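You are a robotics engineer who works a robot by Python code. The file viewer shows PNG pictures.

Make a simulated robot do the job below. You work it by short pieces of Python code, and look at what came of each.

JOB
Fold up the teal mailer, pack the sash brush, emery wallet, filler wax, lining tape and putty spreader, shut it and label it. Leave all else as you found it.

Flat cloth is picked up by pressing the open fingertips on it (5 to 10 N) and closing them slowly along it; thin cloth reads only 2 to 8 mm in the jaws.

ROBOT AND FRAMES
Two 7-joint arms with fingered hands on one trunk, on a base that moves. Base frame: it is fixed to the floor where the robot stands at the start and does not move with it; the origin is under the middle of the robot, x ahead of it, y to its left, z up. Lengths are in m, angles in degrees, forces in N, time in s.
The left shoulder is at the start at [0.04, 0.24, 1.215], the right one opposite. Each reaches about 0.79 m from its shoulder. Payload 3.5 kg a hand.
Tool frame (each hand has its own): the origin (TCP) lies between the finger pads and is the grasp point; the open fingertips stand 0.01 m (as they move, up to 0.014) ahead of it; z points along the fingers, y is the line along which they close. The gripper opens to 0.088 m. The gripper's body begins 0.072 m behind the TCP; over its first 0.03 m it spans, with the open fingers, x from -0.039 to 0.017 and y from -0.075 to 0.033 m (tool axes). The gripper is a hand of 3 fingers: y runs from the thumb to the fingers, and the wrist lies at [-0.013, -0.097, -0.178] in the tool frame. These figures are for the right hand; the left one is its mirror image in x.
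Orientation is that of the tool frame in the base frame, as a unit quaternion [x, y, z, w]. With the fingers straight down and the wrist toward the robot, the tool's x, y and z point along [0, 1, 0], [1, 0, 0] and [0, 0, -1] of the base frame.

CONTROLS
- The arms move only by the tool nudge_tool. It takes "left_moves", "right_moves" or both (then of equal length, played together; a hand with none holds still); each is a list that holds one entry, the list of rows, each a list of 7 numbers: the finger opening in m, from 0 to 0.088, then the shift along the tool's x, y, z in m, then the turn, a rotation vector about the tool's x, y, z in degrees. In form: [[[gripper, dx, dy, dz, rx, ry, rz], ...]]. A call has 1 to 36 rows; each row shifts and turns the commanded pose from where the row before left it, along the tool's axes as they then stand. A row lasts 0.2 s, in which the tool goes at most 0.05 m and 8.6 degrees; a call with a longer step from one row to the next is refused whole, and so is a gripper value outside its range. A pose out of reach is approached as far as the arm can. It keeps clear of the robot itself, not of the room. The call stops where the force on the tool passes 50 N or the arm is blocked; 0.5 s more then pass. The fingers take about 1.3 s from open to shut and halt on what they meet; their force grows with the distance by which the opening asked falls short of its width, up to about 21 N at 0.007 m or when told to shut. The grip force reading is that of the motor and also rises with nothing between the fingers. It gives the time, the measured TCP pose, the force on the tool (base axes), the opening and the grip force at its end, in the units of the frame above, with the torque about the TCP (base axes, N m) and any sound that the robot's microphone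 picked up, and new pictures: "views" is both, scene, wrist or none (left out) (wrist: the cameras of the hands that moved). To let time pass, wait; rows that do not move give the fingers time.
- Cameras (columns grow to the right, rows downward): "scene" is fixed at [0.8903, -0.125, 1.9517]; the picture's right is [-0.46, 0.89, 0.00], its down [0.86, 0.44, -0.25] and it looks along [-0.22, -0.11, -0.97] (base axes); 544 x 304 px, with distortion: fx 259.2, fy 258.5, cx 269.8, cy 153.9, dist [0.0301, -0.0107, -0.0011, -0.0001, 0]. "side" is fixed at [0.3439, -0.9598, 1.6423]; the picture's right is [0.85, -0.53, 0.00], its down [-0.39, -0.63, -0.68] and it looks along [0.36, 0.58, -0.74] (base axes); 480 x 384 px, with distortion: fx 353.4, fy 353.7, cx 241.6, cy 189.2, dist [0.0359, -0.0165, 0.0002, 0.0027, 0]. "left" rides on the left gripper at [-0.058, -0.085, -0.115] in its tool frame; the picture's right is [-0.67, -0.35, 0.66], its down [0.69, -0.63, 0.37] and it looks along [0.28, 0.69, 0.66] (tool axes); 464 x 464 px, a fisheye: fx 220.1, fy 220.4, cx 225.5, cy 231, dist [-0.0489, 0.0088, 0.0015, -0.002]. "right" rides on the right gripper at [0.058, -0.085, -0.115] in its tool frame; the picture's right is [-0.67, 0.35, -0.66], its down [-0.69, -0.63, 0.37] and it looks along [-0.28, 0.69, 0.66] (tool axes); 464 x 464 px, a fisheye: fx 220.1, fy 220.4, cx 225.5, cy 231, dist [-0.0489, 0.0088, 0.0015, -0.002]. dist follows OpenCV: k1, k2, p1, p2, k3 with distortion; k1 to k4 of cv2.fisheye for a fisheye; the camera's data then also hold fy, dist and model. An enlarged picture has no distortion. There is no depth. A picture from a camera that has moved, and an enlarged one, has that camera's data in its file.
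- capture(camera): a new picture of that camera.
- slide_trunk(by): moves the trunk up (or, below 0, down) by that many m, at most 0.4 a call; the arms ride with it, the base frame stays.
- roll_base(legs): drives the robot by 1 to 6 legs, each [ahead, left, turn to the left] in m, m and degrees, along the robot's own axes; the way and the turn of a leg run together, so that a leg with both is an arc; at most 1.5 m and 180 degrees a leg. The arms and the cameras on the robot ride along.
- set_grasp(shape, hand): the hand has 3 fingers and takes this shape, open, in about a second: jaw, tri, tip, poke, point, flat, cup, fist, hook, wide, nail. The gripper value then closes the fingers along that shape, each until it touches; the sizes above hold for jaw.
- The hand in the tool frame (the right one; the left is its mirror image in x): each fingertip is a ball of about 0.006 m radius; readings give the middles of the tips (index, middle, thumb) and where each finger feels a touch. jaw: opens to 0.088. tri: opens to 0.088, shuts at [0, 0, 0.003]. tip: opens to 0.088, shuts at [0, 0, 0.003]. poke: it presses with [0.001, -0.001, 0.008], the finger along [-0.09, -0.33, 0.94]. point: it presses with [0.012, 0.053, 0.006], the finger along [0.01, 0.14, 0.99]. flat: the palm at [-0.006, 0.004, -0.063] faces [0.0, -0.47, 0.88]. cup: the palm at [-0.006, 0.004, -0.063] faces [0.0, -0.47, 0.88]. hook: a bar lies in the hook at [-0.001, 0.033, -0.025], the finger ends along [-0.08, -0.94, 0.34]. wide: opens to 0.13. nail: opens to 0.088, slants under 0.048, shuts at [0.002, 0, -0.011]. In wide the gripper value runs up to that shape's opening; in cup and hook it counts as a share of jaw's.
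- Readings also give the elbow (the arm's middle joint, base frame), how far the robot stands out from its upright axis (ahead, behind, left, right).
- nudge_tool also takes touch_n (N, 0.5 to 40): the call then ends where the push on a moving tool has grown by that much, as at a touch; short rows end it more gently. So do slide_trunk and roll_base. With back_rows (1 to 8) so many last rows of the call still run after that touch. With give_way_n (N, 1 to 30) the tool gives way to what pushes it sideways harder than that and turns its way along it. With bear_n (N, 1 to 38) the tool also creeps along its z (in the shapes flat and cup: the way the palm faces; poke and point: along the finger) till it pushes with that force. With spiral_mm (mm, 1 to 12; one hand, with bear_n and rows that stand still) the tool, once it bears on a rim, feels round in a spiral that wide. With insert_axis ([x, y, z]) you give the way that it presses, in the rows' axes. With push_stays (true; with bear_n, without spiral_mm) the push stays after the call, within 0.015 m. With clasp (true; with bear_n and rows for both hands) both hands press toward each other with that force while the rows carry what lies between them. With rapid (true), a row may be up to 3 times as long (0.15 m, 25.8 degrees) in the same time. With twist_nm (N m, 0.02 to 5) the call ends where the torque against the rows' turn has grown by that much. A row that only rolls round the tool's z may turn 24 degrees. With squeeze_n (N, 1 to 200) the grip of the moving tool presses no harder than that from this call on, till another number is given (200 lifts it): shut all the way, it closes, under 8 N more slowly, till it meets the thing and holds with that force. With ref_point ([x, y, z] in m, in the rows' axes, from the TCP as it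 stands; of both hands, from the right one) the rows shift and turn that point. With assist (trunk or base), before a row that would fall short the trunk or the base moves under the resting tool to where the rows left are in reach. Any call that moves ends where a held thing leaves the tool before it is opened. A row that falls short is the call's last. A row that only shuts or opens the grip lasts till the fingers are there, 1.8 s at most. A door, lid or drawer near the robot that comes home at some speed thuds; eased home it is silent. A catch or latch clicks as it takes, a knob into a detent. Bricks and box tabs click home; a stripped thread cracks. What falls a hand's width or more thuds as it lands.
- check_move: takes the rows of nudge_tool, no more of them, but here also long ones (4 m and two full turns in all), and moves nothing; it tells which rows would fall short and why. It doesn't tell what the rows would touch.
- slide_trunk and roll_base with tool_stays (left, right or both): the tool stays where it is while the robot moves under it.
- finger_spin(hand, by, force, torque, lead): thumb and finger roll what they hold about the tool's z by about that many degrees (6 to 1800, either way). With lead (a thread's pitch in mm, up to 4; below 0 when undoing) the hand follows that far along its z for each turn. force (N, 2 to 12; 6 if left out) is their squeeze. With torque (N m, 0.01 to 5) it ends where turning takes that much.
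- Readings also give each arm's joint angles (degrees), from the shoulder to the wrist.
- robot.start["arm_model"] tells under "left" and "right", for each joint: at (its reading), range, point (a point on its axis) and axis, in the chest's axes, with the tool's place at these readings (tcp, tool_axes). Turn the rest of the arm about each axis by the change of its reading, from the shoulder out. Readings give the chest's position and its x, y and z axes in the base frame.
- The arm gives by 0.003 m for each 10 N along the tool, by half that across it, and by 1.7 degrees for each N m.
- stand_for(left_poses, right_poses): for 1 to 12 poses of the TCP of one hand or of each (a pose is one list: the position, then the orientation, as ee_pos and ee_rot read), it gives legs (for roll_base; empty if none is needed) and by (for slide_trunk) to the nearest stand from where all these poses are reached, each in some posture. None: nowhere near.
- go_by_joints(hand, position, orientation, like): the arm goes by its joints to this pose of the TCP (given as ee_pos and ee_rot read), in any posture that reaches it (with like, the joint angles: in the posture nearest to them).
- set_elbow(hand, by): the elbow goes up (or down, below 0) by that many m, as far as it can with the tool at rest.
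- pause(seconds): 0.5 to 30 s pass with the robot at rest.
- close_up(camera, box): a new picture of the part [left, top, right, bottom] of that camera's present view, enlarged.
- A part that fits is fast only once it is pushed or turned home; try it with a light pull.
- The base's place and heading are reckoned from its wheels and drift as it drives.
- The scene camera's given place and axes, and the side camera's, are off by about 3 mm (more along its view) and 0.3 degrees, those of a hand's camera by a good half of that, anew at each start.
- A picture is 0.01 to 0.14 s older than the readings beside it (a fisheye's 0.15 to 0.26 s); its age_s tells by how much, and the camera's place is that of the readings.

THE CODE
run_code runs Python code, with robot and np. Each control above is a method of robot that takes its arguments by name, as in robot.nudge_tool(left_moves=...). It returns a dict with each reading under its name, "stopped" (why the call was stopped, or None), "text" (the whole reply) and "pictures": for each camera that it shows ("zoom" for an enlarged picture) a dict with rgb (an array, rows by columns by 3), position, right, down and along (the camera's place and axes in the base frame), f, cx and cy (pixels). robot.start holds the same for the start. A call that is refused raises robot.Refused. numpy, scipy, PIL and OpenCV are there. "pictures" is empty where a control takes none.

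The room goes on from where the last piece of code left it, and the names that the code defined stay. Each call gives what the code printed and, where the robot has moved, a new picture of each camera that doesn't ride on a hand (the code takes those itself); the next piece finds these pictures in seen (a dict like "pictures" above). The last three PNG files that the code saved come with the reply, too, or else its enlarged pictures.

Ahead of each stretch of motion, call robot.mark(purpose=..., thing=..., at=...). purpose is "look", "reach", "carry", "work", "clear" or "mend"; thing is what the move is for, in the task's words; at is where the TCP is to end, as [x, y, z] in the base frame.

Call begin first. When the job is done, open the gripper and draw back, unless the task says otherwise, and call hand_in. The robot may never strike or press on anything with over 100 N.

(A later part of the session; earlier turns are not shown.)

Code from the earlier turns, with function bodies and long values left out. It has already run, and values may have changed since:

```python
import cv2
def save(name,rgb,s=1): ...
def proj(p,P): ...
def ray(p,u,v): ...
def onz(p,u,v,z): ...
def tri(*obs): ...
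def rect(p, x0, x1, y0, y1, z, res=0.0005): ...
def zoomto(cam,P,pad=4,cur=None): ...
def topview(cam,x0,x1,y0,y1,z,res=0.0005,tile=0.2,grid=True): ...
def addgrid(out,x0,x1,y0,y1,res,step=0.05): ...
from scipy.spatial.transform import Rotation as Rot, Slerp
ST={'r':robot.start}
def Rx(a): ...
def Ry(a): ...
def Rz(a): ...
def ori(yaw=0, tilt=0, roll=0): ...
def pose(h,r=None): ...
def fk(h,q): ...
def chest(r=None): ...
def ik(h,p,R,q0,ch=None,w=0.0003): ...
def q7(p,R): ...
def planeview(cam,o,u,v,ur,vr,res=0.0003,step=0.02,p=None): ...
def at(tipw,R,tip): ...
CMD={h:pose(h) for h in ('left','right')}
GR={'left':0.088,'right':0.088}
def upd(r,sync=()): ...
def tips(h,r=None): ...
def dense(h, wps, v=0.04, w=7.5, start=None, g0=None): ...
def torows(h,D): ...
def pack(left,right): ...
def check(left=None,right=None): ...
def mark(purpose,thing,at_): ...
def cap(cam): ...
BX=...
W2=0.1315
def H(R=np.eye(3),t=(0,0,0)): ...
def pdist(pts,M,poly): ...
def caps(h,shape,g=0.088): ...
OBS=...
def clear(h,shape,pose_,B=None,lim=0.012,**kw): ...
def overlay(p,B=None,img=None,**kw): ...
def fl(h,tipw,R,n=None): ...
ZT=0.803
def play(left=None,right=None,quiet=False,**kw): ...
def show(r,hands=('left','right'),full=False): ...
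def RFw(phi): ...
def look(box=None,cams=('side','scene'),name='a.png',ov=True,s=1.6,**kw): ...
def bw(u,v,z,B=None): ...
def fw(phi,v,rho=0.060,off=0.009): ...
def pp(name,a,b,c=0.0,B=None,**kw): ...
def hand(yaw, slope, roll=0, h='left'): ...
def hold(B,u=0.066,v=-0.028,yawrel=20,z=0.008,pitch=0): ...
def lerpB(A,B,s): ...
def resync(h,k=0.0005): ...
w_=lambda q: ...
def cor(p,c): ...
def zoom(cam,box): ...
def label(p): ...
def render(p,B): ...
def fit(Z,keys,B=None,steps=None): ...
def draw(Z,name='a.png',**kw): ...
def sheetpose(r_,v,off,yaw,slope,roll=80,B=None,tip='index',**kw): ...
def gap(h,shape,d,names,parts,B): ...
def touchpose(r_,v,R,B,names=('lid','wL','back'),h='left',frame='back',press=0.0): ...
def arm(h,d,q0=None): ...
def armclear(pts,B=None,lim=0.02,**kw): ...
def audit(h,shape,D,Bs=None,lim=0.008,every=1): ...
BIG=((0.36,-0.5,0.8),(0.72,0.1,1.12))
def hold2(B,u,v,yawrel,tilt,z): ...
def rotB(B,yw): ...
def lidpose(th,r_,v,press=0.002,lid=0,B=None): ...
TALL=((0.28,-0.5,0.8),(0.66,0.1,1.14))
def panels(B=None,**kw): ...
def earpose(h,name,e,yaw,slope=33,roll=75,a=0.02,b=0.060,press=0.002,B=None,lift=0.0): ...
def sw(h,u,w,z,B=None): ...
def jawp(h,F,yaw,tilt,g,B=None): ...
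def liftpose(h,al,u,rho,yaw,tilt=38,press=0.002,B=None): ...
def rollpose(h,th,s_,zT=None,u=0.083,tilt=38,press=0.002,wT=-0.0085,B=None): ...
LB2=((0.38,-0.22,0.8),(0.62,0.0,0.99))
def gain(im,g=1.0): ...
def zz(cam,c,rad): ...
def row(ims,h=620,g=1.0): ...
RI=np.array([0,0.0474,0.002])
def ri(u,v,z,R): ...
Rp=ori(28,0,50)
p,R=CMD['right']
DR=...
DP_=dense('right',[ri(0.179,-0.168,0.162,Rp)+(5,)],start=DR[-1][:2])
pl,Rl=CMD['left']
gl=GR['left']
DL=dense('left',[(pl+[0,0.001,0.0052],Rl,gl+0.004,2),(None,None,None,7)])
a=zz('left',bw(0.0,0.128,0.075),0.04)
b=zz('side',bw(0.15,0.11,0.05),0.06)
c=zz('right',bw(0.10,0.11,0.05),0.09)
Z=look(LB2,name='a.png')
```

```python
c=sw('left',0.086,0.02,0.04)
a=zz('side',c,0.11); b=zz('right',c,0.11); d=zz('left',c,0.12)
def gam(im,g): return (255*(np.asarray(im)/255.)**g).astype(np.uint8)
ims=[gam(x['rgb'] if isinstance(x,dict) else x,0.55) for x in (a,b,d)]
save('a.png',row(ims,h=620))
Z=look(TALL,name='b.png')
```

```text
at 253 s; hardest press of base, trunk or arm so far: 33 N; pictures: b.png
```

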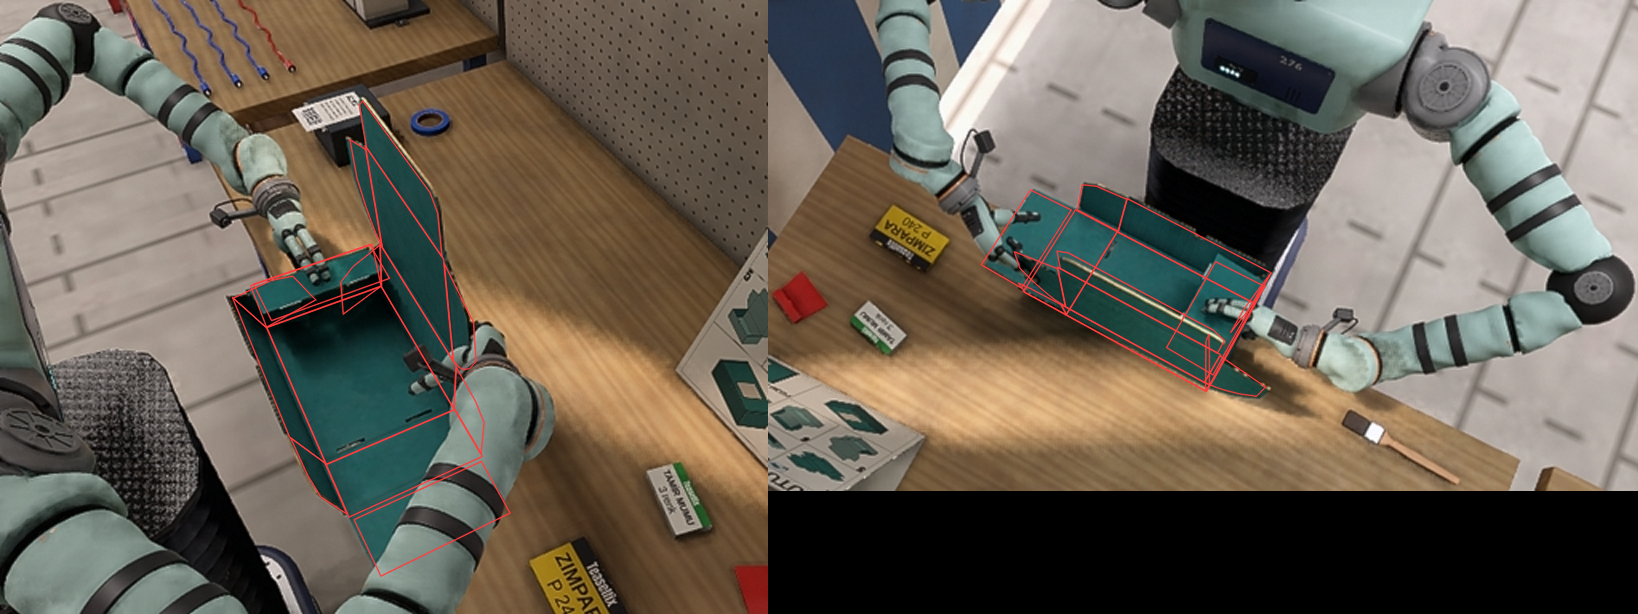

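```python
save('c.png',row(ims,h=620))
```

```text
at 253 s; hardest press of base, trunk or arm so far: 33 N; pictures: none, as the robot has not moved
```

```python
import os
print([i.shape for i in ims], row(ims,h=620).shape, os.getcwd(), [(f,os.path.getsize(f)) for f in os.listdir('.') if f.endswith('.png')])
save('d.png',row(ims[:2],h=620)); save('e.png',row(ims[2:],h=620))
```

```text
[(384, 480, 3), (464, 464, 3), (464, 464, 3)] (620, 2015, 3) /workdir/runs/start0 [('a.png', 1435133), ('c.png', 1435133), ('b.png', 1185558)]
at 253 s; hardest press of base, trunk or arm so far: 33 N; pictures: d.png, e.png
```

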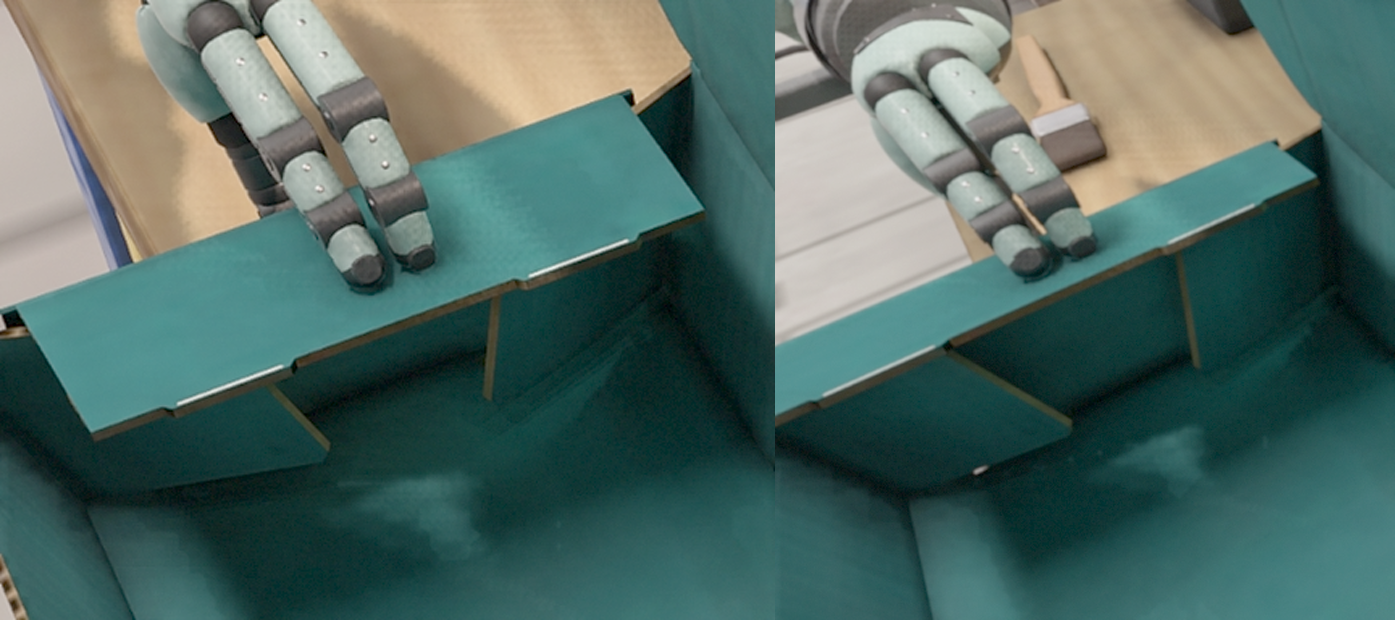

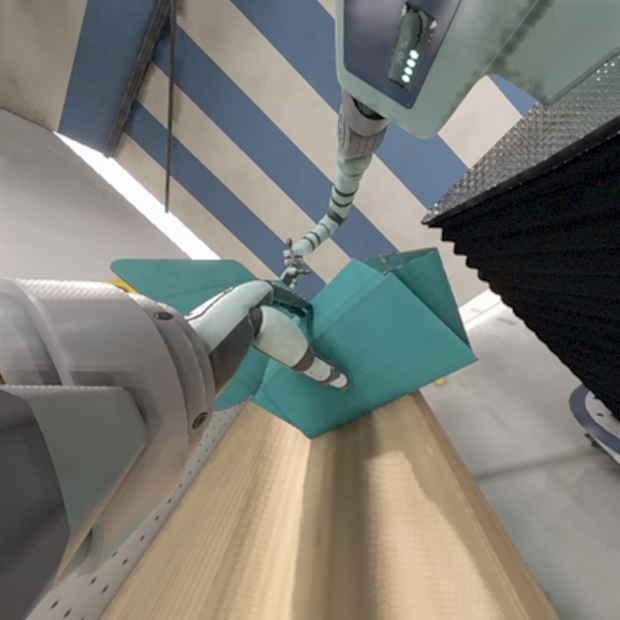

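```python
def tob(P,B=None):
    B=B or BX; return Rz(B['yaw']).T@(np.array(P)-np.array([B['x'],B['y'],ZT+0.0015]))
sa=620/384; sb=620/464
for n,(u1,v1),(u2,v2) in [('back ear',(490,400),(1197,367)),('front ear',(327,450),(1072,423)),('inner back',(703,210),(1315,178)),('rim back',(632,92),(1277,142))]:
    o=tri((a,u1/sa,v1/sa),(b,(u2-775)/sb,v2/sb)); P=o[0] if isinstance(o,tuple) else o
    q=tob(P); print(n,o,'u,w,z',q[0].round(4),(W2-q[1]).round(4),q[2].round(4))
print('inner front', tob(onz(a,95/sa,435/sa,0.897)))
print(tips('left'),tips('right'))
Z=look(BIG,name='a.png',ov=False)
f=fit(Z,['x','y','yaw','front','back','lid','iL','sL'],dict(BX,eBL=93,eFL=100,iL=85))
draw(Z,'a.png',**dict(f,eBL=93,eFL=100))
```

```text
back ear (array([ 0.506 , -0.1473,  0.8412]), [0.0002, 0.0002]) u,w,z 0.1002 0.0538 0.0367
front ear (array([ 0.4626, -0.1383,  0.8379]), [0.0003, 0.0003]) u,w,z 0.0565 0.0466 0.0334
inner back (array([ 0.5642, -0.1815,  0.9104]), [0.0009, 0.0009]) u,w,z 0.1598 0.0855 0.1059
rim back (array([ 0.5739, -0.1019,  0.8863]), [0.0008, 0.0008]) u,w,z 0.1662 0.0055 0.0818
inner front [0.001  0.0572 0.0925]
[[ 0.4817 -0.1492  0.904 ]
 [ 0.4956 -0.1501  0.9051]
 [ 0.4817 -0.078   0.8456]] [[ 0.5895 -0.384   0.9689]
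 [ 0.561  -0.442   0.9896]
 [ 0.5023 -0.4312  0.9712]]
fit {'x': 0.4016, 'y': -0.2177, 'yaw': -2.4, 'front': 70.5, 'back': 81.7, 'lid': 6.5, 'iL': 85.0, 'sL': 95.8} 6385 5550
at 253 s; hardest press of base, trunk or arm so far: 33 N; pictures: a.png
```

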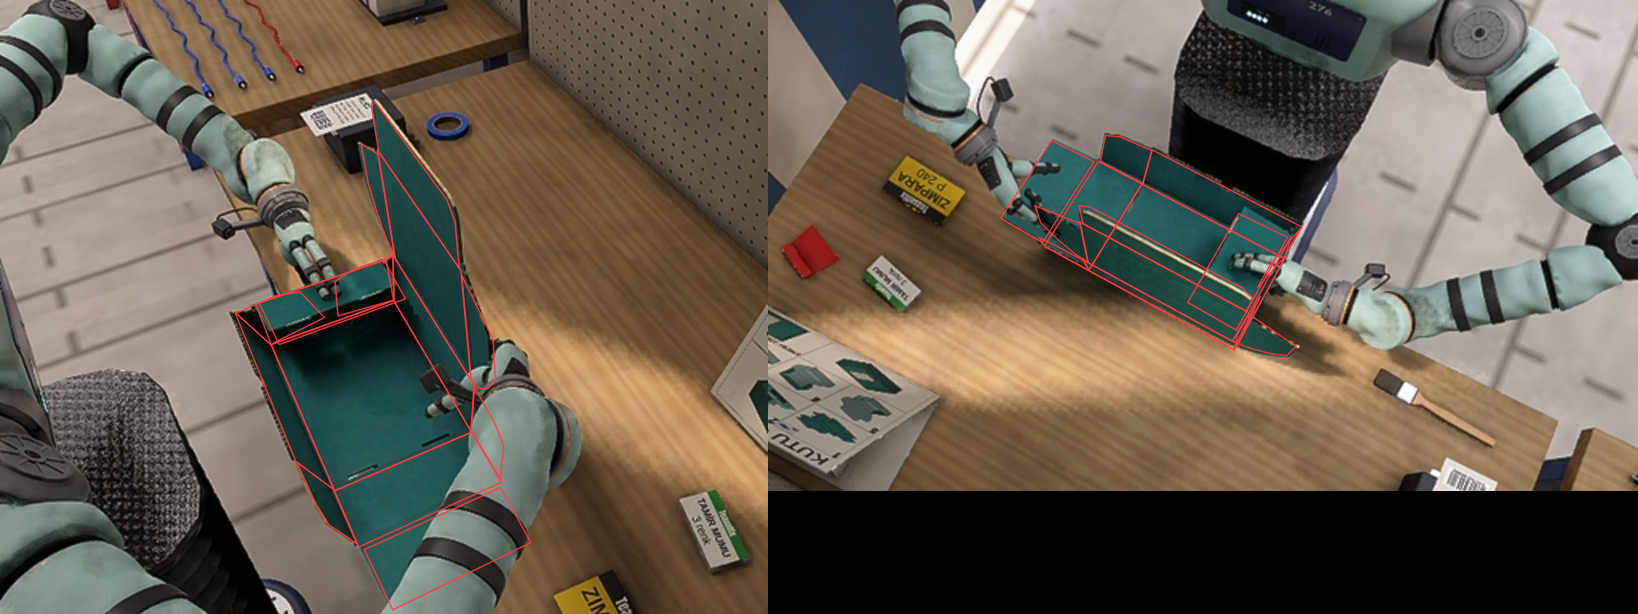

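```python
def big(p,s,g=0.55):
    im=cv2.resize(np.ascontiguousarray(gam(p['rgb'],g)),None,fx=s,fy=s,interpolation=cv2.INTER_CUBIC)
    return dict(p,f=p['f']*s,cx=(p['cx']+0.5)*s-0.5,cy=(p['cy']+0.5)*s-0.5,rgb=im)
A=big(a,sa); Bq=big(b,sb); Cq=big(zz('scene',c,0.11),1.6)
kw=dict(x=0.402,y=-0.219,yaw=-2.4,front=70.5,back=82,eBL=105,eFL=110,sL=90,iL=80)
save('a.png',np.hstack([overlay(A,**kw),overlay(Bq,**kw)])); save('b.png',overlay(Cq,**kw))
```

```text
at 253 s; hardest press of base, trunk or arm so far: 33 N; pictures: a.png, b.png
```

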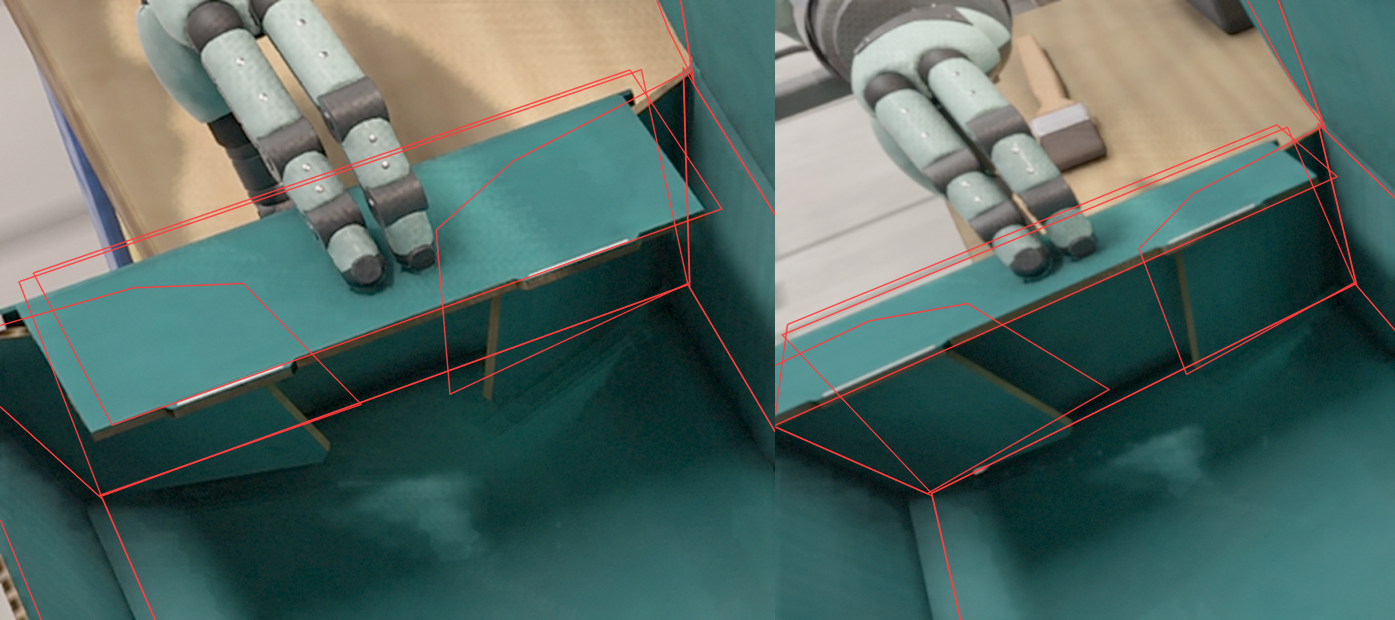

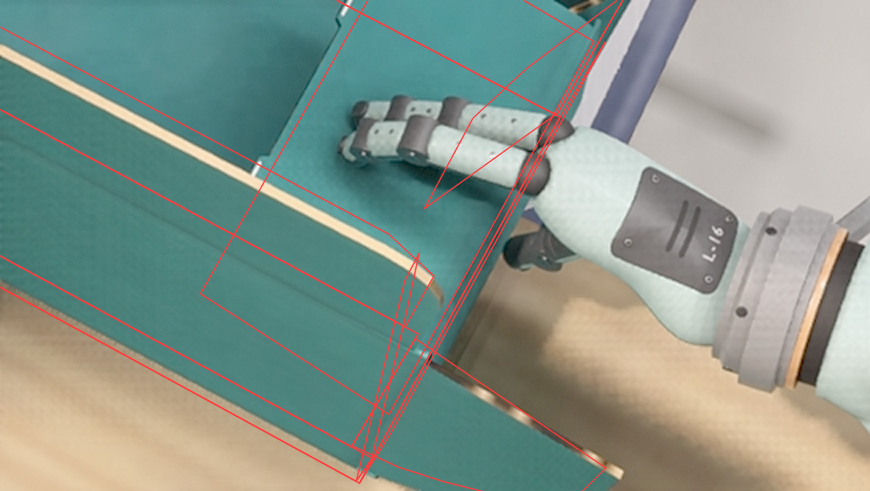

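```python
BX.update(x=0.401,y=-0.2205,yaw=-2.4,front=70.5,back=82,eBL=110,eFL=120,sL=95,iL=80)
p0=CMD['left']; print(p0[0],GR)
W=[rollpose('left',86,0.042,0.040,u=0.0845,wT=-0.0095)[0],rollpose('left',92,0.042,0.038,u=0.0845,wT=-0.0095)[0]]
for w in W: print(w[0],w[2],np.degrees(Rot.from_matrix(p0[1].T@w[1]).magnitude()), w[0]+w[1]@np.array([0,w[2]/2+0.006,0.0025]), w[0]+w[1]@np.array([0,-w[2]/2-0.006,0.0015]))
DL=dense('left',[W[0]+(3,),W[1]+(2,)])
DR=dense('right',[(CMD['right'][0]+np.array([0,-0.004,0]),None,None,3)])
mark('work','mailer: left inner wall',W[-1][0])
r=play(DL,DR,touch_n=6)
def corner(h='left',name='a.png',cams=('side','right'),ov=True,g=0.55,rad=0.11,**kw):
    c=sw(h,0.086,0.02,0.04); Q=[]
    for cam in cams:
        p=zz(cam,c,rad); Q.append(big(p,620/p['rgb'].shape[0],g))
    save(name,np.hstack([overlay(q,**kw) if ov else q['rgb'] for q in Q])); return Q
Q=corner(sL=90,iL=90,eBL=95,eFL=95)
print(tips('left'),r['left_touch'],r['right_touch'])
```

```text
[ 0.4841 -0.1115  0.876 ] {'left': np.float64(0.08043161859623005), 'right': 0.088}
[ 0.4892 -0.1089  0.8742] 0.06649324895533855 6.914193289831536 [ 0.489  -0.1382  0.9004] [ 0.4894 -0.0824  0.8452]
[ 0.4892 -0.1094  0.871 ] 0.0652992740992638 5.6020789912791 [ 0.489  -0.1391  0.8958] [ 0.4894 -0.0824  0.8432]
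t 254.3 stopped: None
  left [ 0.4911 -0.1112  0.8766] err [ 0.0019 -0.0018  0.0056] 0.5 F [-1.7, 2.1, 5.7] T [-0.16, 0.01, -0.01] gap 0.0713 gf 5.2 q [ 70  74 -89 108  -1  48  38]
  right [ 0.5479 -0.4136  0.9688] err [-0.0009  0.0001  0.001 ] 0.3 F [1.6, -1.1, 0.9] T [0.01, -0.01, 0.01] gap 0.0838 gf 0.0 q [ 47  80 -37 108 143 -53  22]
  + left_touch : [[-0.0046, 0.0391, 0.0074], [0.0076, 0.0419, 0.0095], [-0.001, -0.0335, 0.008]]
  + right_touch : [None, [-0.0047, 0.0223, -0.0202], None]
  + hardest press of base, trunk or arm so far : 33 N
[[ 0.4855 -0.143   0.9015]
 [ 0.4996 -0.1428  0.9029]
 [ 0.49   -0.0874  0.8479]] [[-0.0046, 0.0391, 0.0074], [0.0076, 0.0419, 0.0095], [-0.001, -0.0335, 0.008]] [None, [-0.0047, 0.0223, -0.0202], None]
at 254 s; hardest press of base, trunk or arm so far: 33 N; pictures: scene, side, a.png
```

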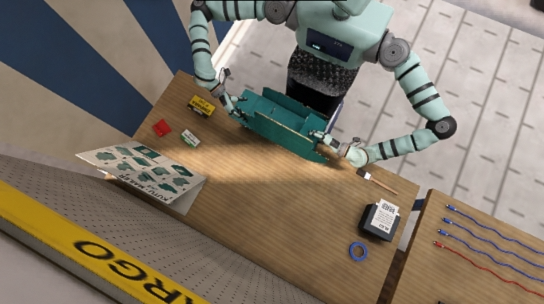

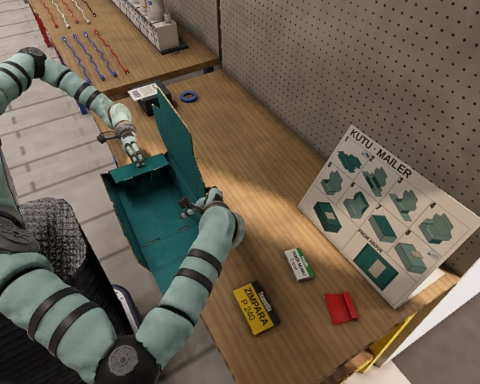

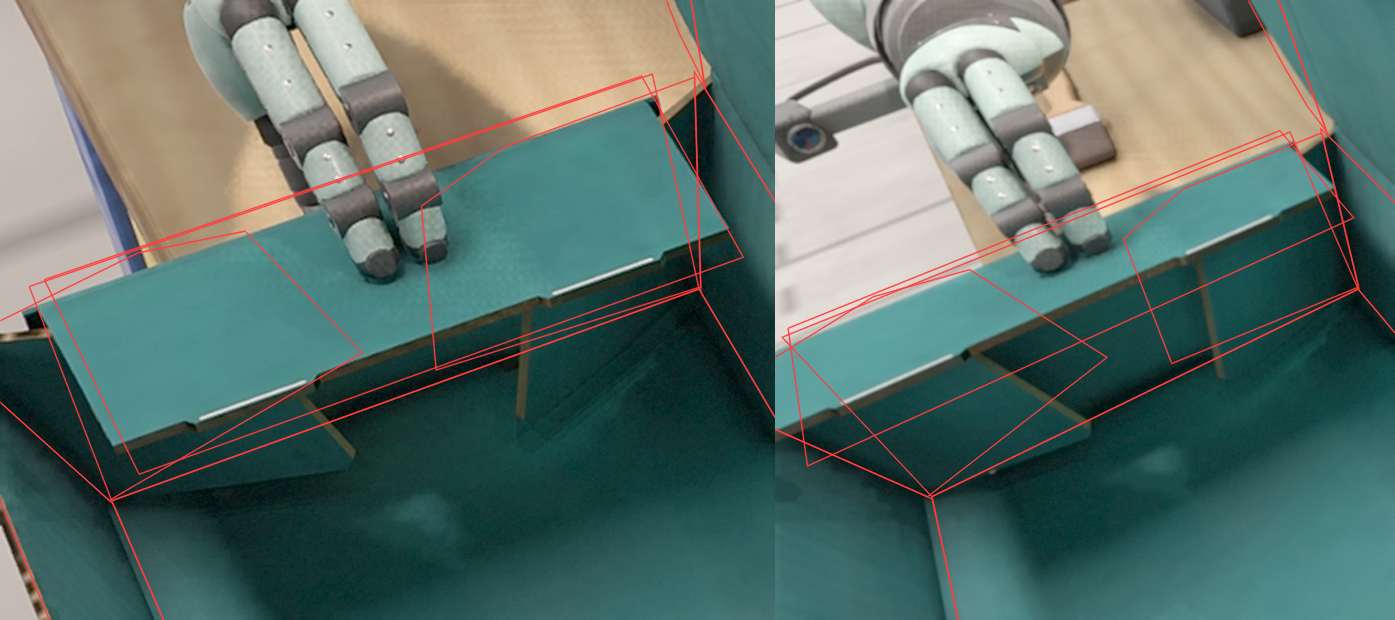

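```python
print(ST['r']['left_fingertips'], ST['r']['right_fingertips'])
def twop(h,F,T,yaw=-88,B=None):
    # jaw pose from the finger-tip and thumb-tip centres (world)
    B=B or BX; d=np.array(F)-np.array(T); g=min(0.088,np.linalg.norm(d)-0.012); tilt=np.degrees(np.arctan2(d[2],np.hypot(d[0],d[1])))
    return jawp(h,F,yaw,tilt,g,B)
w1=twop('left',(0.491,-0.139,0.902),(0.491,-0.081,0.846)); w2=twop('left',(0.491,-0.129,0.9015),(0.491,-0.076,0.845))
print(w1[0],w1[2],w2[0],w2[2])
DL=dense('left',[w1+(2,),w2+(3,)])
mark('mend','mailer: left side wall',w2[0])
r=play(DL)
Q=corner(sL=87,iL=85,eBL=90,eFL=108)
print(tips('left'),r['left_touch'],r['right_touch'],r['left_fingertips'])
```

```text
[[-0.0054, 0.0402, 0.0042], [0.0087, 0.041, 0.003], [-0.0012, -0.0371, 0.0041]] [[-0.0007, 0.0462, 0.0034], [-0.0065, -0.0031, -0.039], [0.0014, -0.05, 0.0006]]
[ 0.4912 -0.1083  0.8758] 0.06862257748298554 [ 0.4912 -0.1007  0.875 ] 0.06546773521925113
t 255.8 stopped: None
  left [ 0.4917 -0.1023  0.8776] err [ 0.0005 -0.0016  0.0026] 0.1 F [1.0, -0.8, 4.3] T [-0.08, 0.02, 0.01] gap 0.0642 gf 5.0 q [ 68  75 -88 106  -1  54  36]
  + left_touch : [[-0.0054, 0.0372, 0.0072], [0.008, 0.0403, 0.0093], None]
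  + right_touch : [None, [-0.0049, 0.0205, -0.0202], None]
  + hardest press of base, trunk or arm so far : 33 N
[[ 0.4866 -0.1314  0.9041]
 [ 0.5006 -0.132   0.9048]
 [ 0.4927 -0.0816  0.8502]] [[-0.0054, 0.0372, 0.0072], [0.008, 0.0403, 0.0093], None] [None, [-0.0049, 0.0205, -0.0202], None] [[-0.0049, 0.0393, 0.0032], [0.0092, 0.0401, 0.003], [0.0008, -0.0342, 0.0036]]
at 256 s; hardest press of base, trunk or arm so far: 33 N; pictures: scene, side, a.png
```

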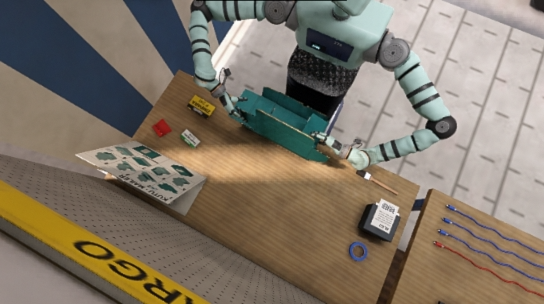

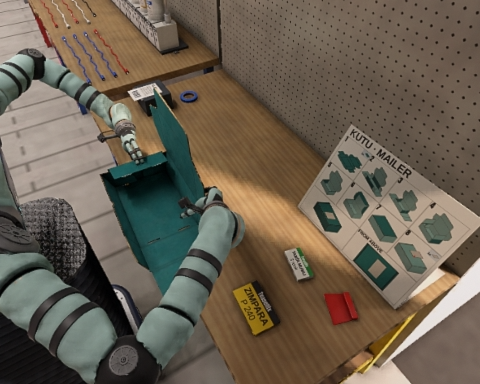

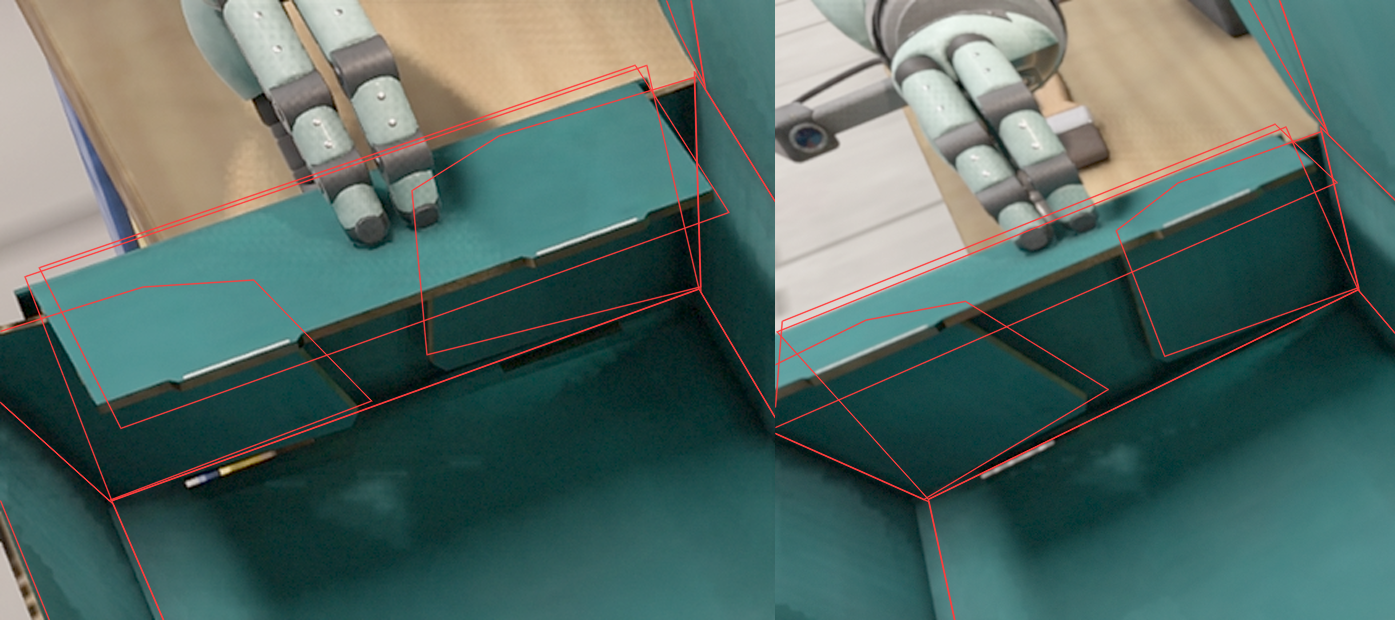

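```python
Z=look(BIG,name='a.png',ov=False)
f=fit(Z,['x','y','yaw','front','back','lid','sL','wR'],dict(BX,eBL=91,eFL=112,iL=76,sL=90))
draw(Z,'a.png',**dict(f,eBL=91,eFL=112,iL=76))
BX.update(eBL=91,eFL=112,iL=76,sL=90)
p,R=pose('right'); print('touch',tob(p+R@np.array(ST['r']['right_touch'][1])),'tips',[tob(t).round(3) for t in tips('right')])
print(tob(pp('wR',0.073,-0.072)),tob(pp('wR',0.136,-0.072)),OBS)
def fw(uu,z=0.068,v=-0.01,yaw=90,tilt=0,roll=0,B=None):
    B=B or BX; R=ori(yaw+B['yaw'],tilt,roll); return (bw(uu,v,z,B)-R@np.array([0,0,0.002]),R,0.088)
for yaw,tilt,roll in [(90,0,0),(90,0,-15),(90,0,15),(70,0,0),(50,0,0)]:
    print(yaw,tilt,roll); 
    audit('right','tip',[fw(-0.045,yaw=yaw,tilt=tilt,roll=roll),fw(-0.009,yaw=yaw,tilt=tilt,roll=roll)])
```

```text
fit {'x': 0.3967, 'y': -0.2199, 'yaw': -2.7, 'front': 74.4, 'back': 81.6, 'lid': 8.8, 'sL': 91.8, 'wR': 1.7} 8634 4574
touch [ 0.1816 -0.1903  0.1739] tips [array([ 0.192, -0.159,  0.163]), array([ 0.168, -0.217,  0.184]), array([ 0.111, -0.209,  0.165])]
[ 0.1867 -0.1935  0.1527] [ 0.1888 -0.1935  0.2156] {'table': ((0.451, -0.862, 0.7685), (1.07, 0.39, 0.8035)), 'disp': ((0.637, 0.214, 0.803), (0.746, 0.331, 0.877)), 'peg': ((1.068, -1, 0.8), (1.2, 1, 2)), 'brush': ((0.503, 0.12, 0.803), (0.547, 0.32, 0.8190000000000001)), 'label': ((0.602, 0.236, 0.872), (0.717, 0.314, 0.879))}
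90 0 0
0 ['middle-front 3'] [] [ 60  43 -59 141  84 -84  39] 0.0 elb [ 0.4  -0.6   0.98]
1 ['index-front 3', 'middle-iL 4', 'thumb-front 7'] [] [ 60  44 -56 135  89 -82  31] 0.0 elb [ 0.4  -0.61  0.99]
90 0 -15
0 ['middle-front 4'] [] [  21   -2  -33  142   98 -162   39] 0.006 elb [ 0.22 -0.43  0.82]
1 ['index-front 2', 'thumb-front 7'] [] [  19   -7  -28  141   86 -154   21] 0.0 elb [ 0.21 -0.41  0.82]
90 0 15
0 ['middle-front 0'] [] [ 63  46 -60 132 100 -74  30] 0.0 elb [ 0.4  -0.61  1.  ]
1 ['index-front 3', 'middle-iL 4', 'thumb-front 7'] [] [ 64  46 -58 126 105 -74  23] 0.0 elb [ 0.4  -0.61  1.  ]
70 0 0
0 ['index-front 0', 'middle-front -3'] [] [  22   -1  -32  142   97 -162   63] 0.003 elb [ 0.23 -0.43  0.82]
1 ['middle-iL 7', 'thumb-front -7'] [] [  22   -6  -26  139   91 -159   51] 0.0 elb [ 0.23 -0.41  0.82]
50 0 0
0 ['index-front 0'] ['arm-eFR 16'] [  34    9  -44  142   93 -162   96] 0.009 elb [ 0.29 -0.47  0.84]
1 ['thumb-front 6'] [] [  23    1  -35  142   72 -150   66] 0.0 elb [ 0.23 -0.44  0.82]
at 256 s; hardest press of base, trunk or arm so far: 33 N; pictures: a.png
```

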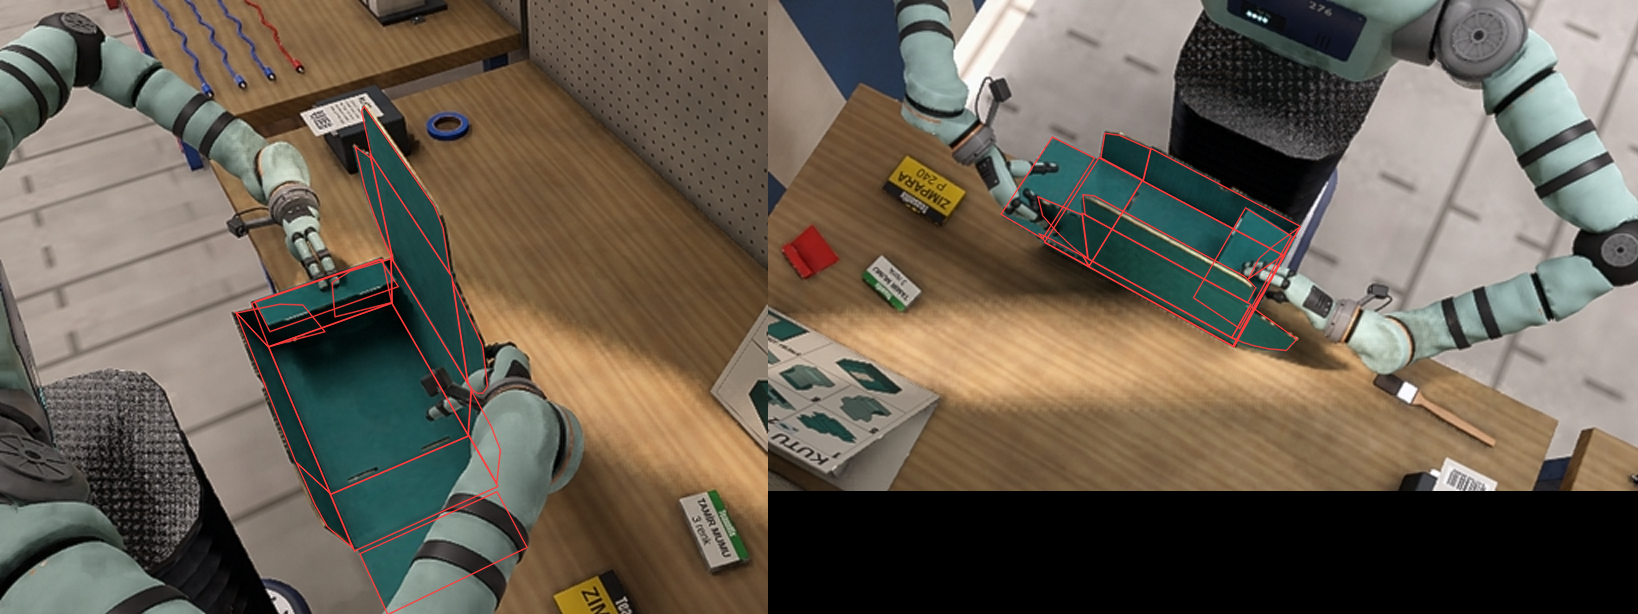

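```python
BX.update(x=0.398,y=-0.220,yaw=-2.6,front=73,back=81.6,lid=8)
p,R=CMD['right']; T=fw(-0.046,roll=8)
def slerp(R0_,R1_,s): return R0_@Rot.from_rotvec(s*Rot.from_matrix(R0_.T@R1_).as_rotvec()).as_matrix()
DR=dense('right',[(p+np.array([0.02,-0.018,0]),R,0.088,3),(p+np.array([0.02,-0.052,0]),R,0.088,2),(p+np.array([-0.04,-0.05,0]),slerp(R,T[1],0.2),0.088),
   (bw(0.03,-0.14,0.15),slerp(R,T[1],0.6),0.088),(bw(-0.035,-0.04,0.118),T[1],0.088),(bw(-0.046,-0.015,0.092),T[1],0.088),T])
audit('right','tip',DR); check(None,DR)
```

```text
0 [] [] [ 47  79 -37 106 144 -55  21] 0.0 elb [ 0.29 -0.74  1.08]
1 [] [] [ 48  79 -37 103 145 -57  20] 0.0 elb [ 0.29 -0.73  1.08]
2 [] [] [ 48  78 -37 101 146 -58  19] 0.0 elb [ 0.29 -0.73  1.08]
3 [] [] [ 46  79 -35  99 149 -61  17] 0.0 elb [ 0.29 -0.74  1.08]
4 [] [] [ 45  80 -34  98 152 -63  15] 0.0 elb [ 0.28 -0.74  1.08]
5 ['index-wR 5'] [] [ 41  83 -31 103 153 -64  10] 0.0 elb [ 0.27 -0.75  1.09]
6 [] [] [ 37  87 -28 108 154 -64   5] 0.0 elb [ 0.25 -0.75  1.1 ]
7 [] [] [ 38  86 -29 115 149 -62   5] 0.0 elb [ 0.25 -0.75  1.1 ]
8 [] [] [ 40  85 -30 121 143 -61   6] 0.0 elb [ 0.26 -0.75  1.1 ]
9 [] [] [ 44  83 -32 127 137 -61   9] 0.0 elb [ 0.27 -0.74  1.09]
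10 [] [] [ 48  80 -35 132 130 -61  13] 0.0 elb [ 0.29 -0.74  1.08]
11 [] [] [ 53  75 -39 135 122 -64  18] 0.0 elb [ 0.31 -0.72  1.07]
12 [] [] [ 58  68 -44 138 115 -67  23] 0.0 elb [ 0.34 -0.7   1.06]
13 [] [] [ 63  61 -49 140 109 -71  29] 0.0 elb [ 0.37 -0.67  1.05]
14 [] [] [ 68  54 -54 141 104 -76  33] 0.0 elb [ 0.4  -0.64  1.04]
15 [] [] [ 66  47 -59 139  95 -77  37] 0.0 elb [ 0.41 -0.61  1.01]
16 ['middle-front 5'] [] [ 63  45 -61 137  91 -76  36] 0.0 elb [ 0.4  -0.61  1.  ]
check(17 rows): every row is in reach
right fingertips at the last pose, as now bent (base frame): [[0.351, -0.183, 0.873], [0.363, -0.232, 0.913], [0.348, -0.277, 0.875]]
at 256 s; hardest press of base, trunk or arm so far: 33 N; pictures: scene, side
```

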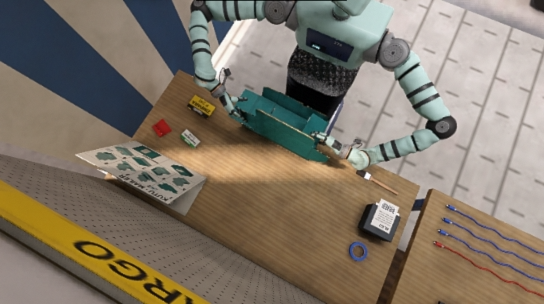

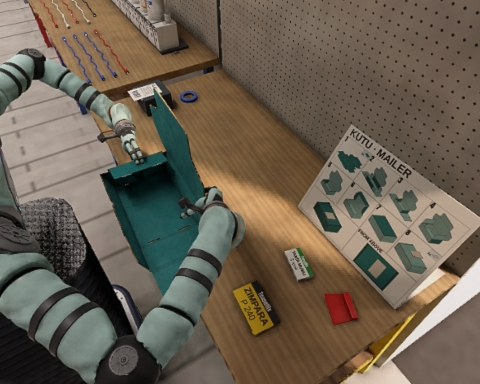

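```python
DR=dense('right',[(p+np.array([0.02,-0.018,0]),R,0.088,3),(p+np.array([0.018,-0.056,0]),R,0.088,2),(p+np.array([-0.04,-0.056,0]),slerp(R,T[1],0.15),0.088),
   (bw(0.03,-0.14,0.15),slerp(R,T[1],0.6),0.088),(bw(-0.035,-0.04,0.118),T[1],0.088),(bw(-0.046,-0.015,0.092),T[1],0.088),T])
mark('reach','mailer: front wall',T[0])
r=play(None,DR); show(r,('left',))
Z=look(BIG,name='a.png',ov=False)
f=fit(Z,['x','y','yaw','front','back','lid'],dict(BX))
draw(Z,'a.png',**f)
Q=corner(name='b.png',**f)
```

```text
t 256.9 stopped: stopped in row 4 (left hand): the held thing left the tool; the commanded pose is now the measured one
  right [ 0.5596 -0.4231  0.9686] err [ 0.2077 -0.1952  0.0941] 71.2 F [0.1, -0.5, -0.1] T [-0.01, -0.02, 0.03] gap 0.0838 gf 0.1 q [ 48  79 -36 105 145 -56  20]
  + left_touch : [[-0.005, 0.0377, 0.0086], [0.0082, 0.0397, 0.0091], None]
  + hardest press of base, trunk or arm so far : 33 N
t 256.9 stopped: stopped in row 4 (left hand): the held thing left the tool; the commanded pose is now the measured one
  left [ 0.4925 -0.1009  0.8764] err [ 0.0013 -0.0002  0.0014] 0.3 F [0.8, 0.4, 2.7] T [-0.1, -0.02, 0.03] gap 0.0667 gf 0.1 q [ 68  75 -88 106  -1  54  35]
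  + left_touch : [[-0.005, 0.0377, 0.0086], [0.0082, 0.0397, 0.0091], None]
  + hardest press of base, trunk or arm so far : 33 N
fit {'x': 0.3978, 'y': -0.2207, 'yaw': -2.7, 'front': 73.1, 'back': 81.6, 'lid': 7.9} 4799 4650
at 257 s; hardest press of base, trunk or arm so far: 33 N; pictures: scene, side, a.png, b.png
```

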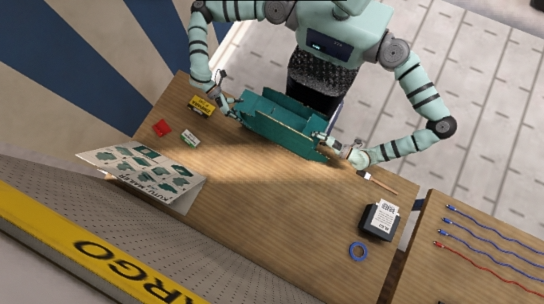

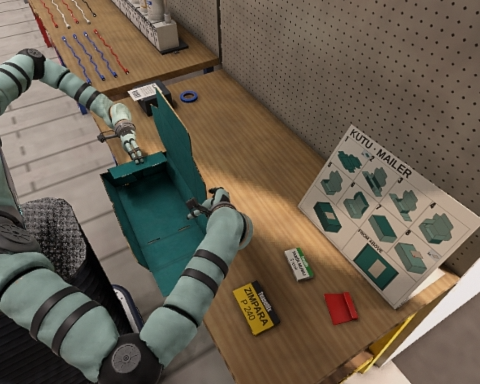

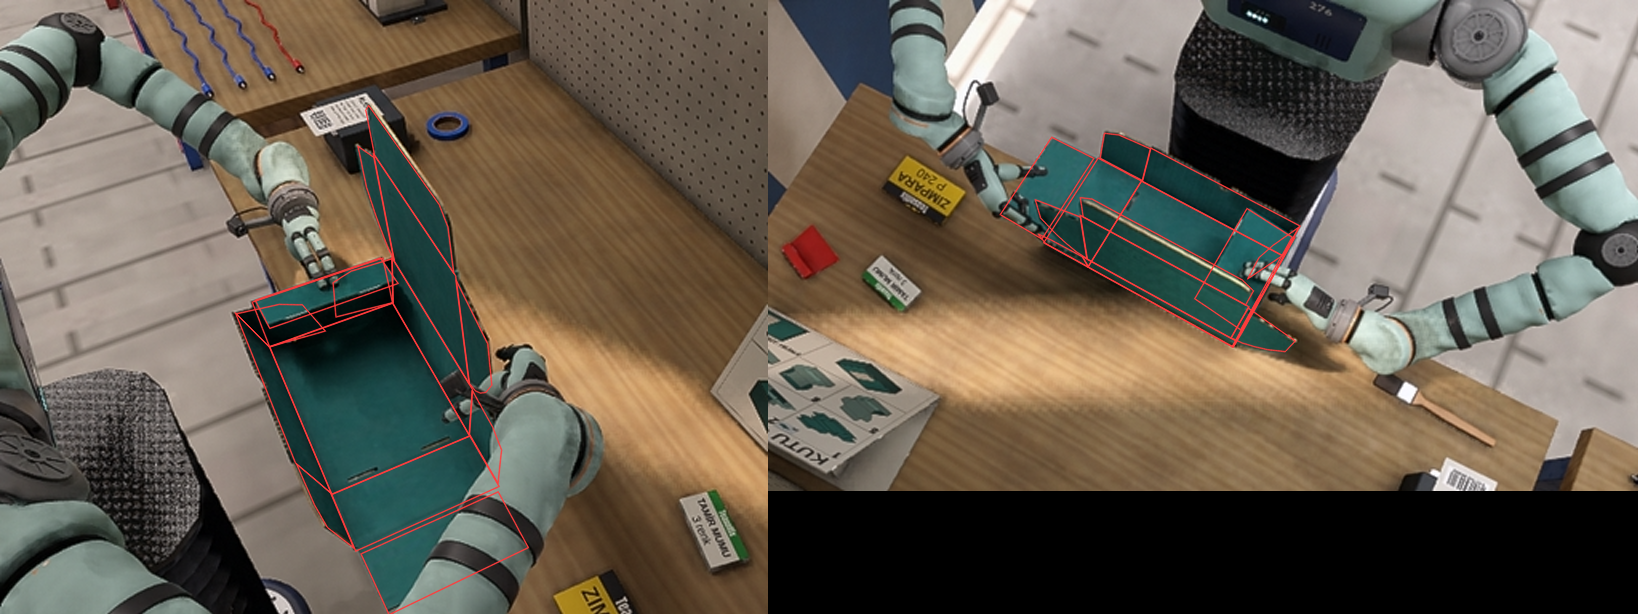

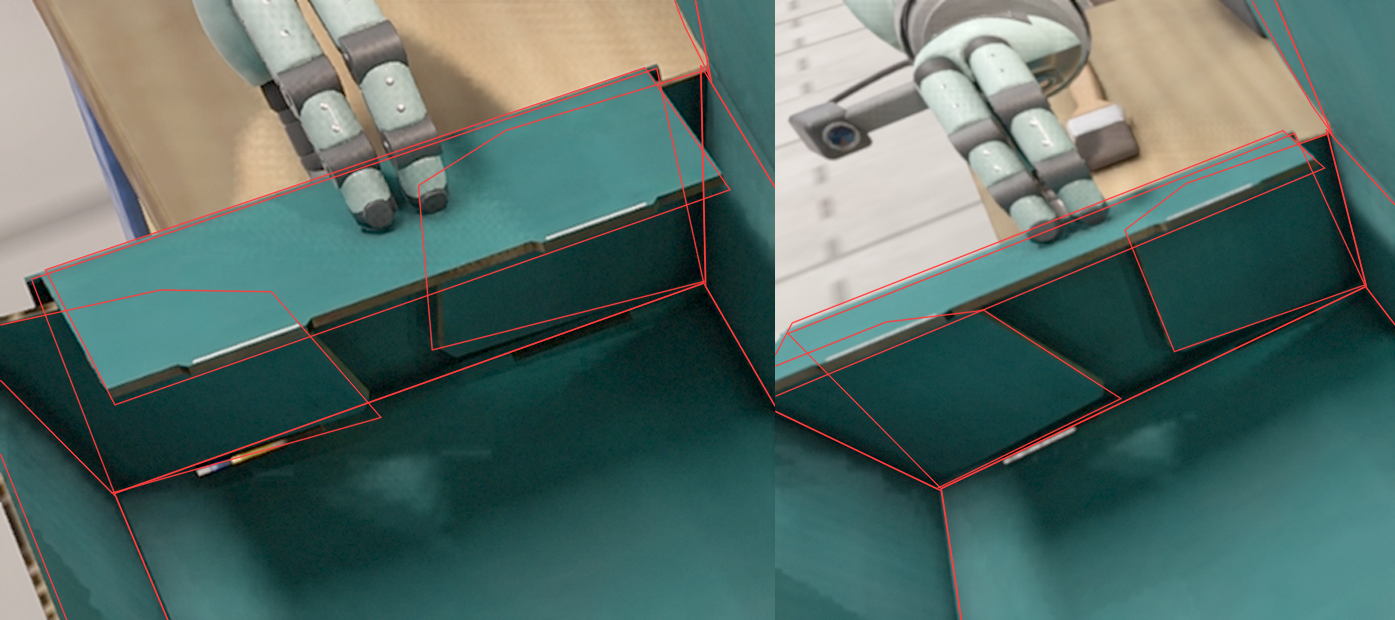

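```python
upd(r,sync=('left','right')); BX.update(f)
p1=CMD['right'][0]
DR=dense('right',[(p+np.array([0.010,-0.056,0]),R,0.088,2),(p+np.array([-0.04,-0.056,0]),slerp(R,T[1],0.15),0.088),
   (bw(0.03,-0.14,0.15),slerp(R,T[1],0.6),0.088),(bw(-0.035,-0.04,0.118),T[1],0.088),(bw(-0.046,-0.015,0.092),T[1],0.088),T])
r=play(None,DR); show(r,('left',))
Z=look(BIG,name='a.png',ov=False)
f=fit(Z,['x','y','yaw','front','back','lid'],dict(BX))
draw(Z,'a.png',**f)
Q=corner(name='b.png',cams=('side','scene'),**f)
```

```text
t 261.1 stopped: None
  right [ 0.3503 -0.226   0.8742] err [-0.0016  0.0019 -0.0003] 0.3 F [-0.2, 0.5, -0.5] T [0.0, -0.01, -0.01] gap 0.0838 gf 0.2 q [ 63  44 -60 138  91 -78  37]
  + left_touch : [[-0.0058, 0.0359, 0.0084], [0.008, 0.0388, 0.0104], None]
  + hardest press of base, trunk or arm so far : 33 N
t 261.1 stopped: None
  left [ 0.4926 -0.1006  0.8766] err [0.0001 0.0003 0.0002] 0.0 F [-1.4, -0.1, 2.4] T [-0.08, -0.02, -0.02] gap 0.066 gf 0.1 q [ 68  74 -88 106  -1  54  36]
  + left_touch : [[-0.0058, 0.0359, 0.0084], [0.008, 0.0388, 0.0104], None]
  + hardest press of base, trunk or arm so far : 33 N
fit {'x': 0.3971, 'y': -0.2195, 'yaw': -2.4, 'front': 73.5, 'back': 81.5, 'lid': 7.9} 6926 6782
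at 261 s; hardest press of base, trunk or arm so far: 33 N; pictures: scene, side, a.png, b.png
```

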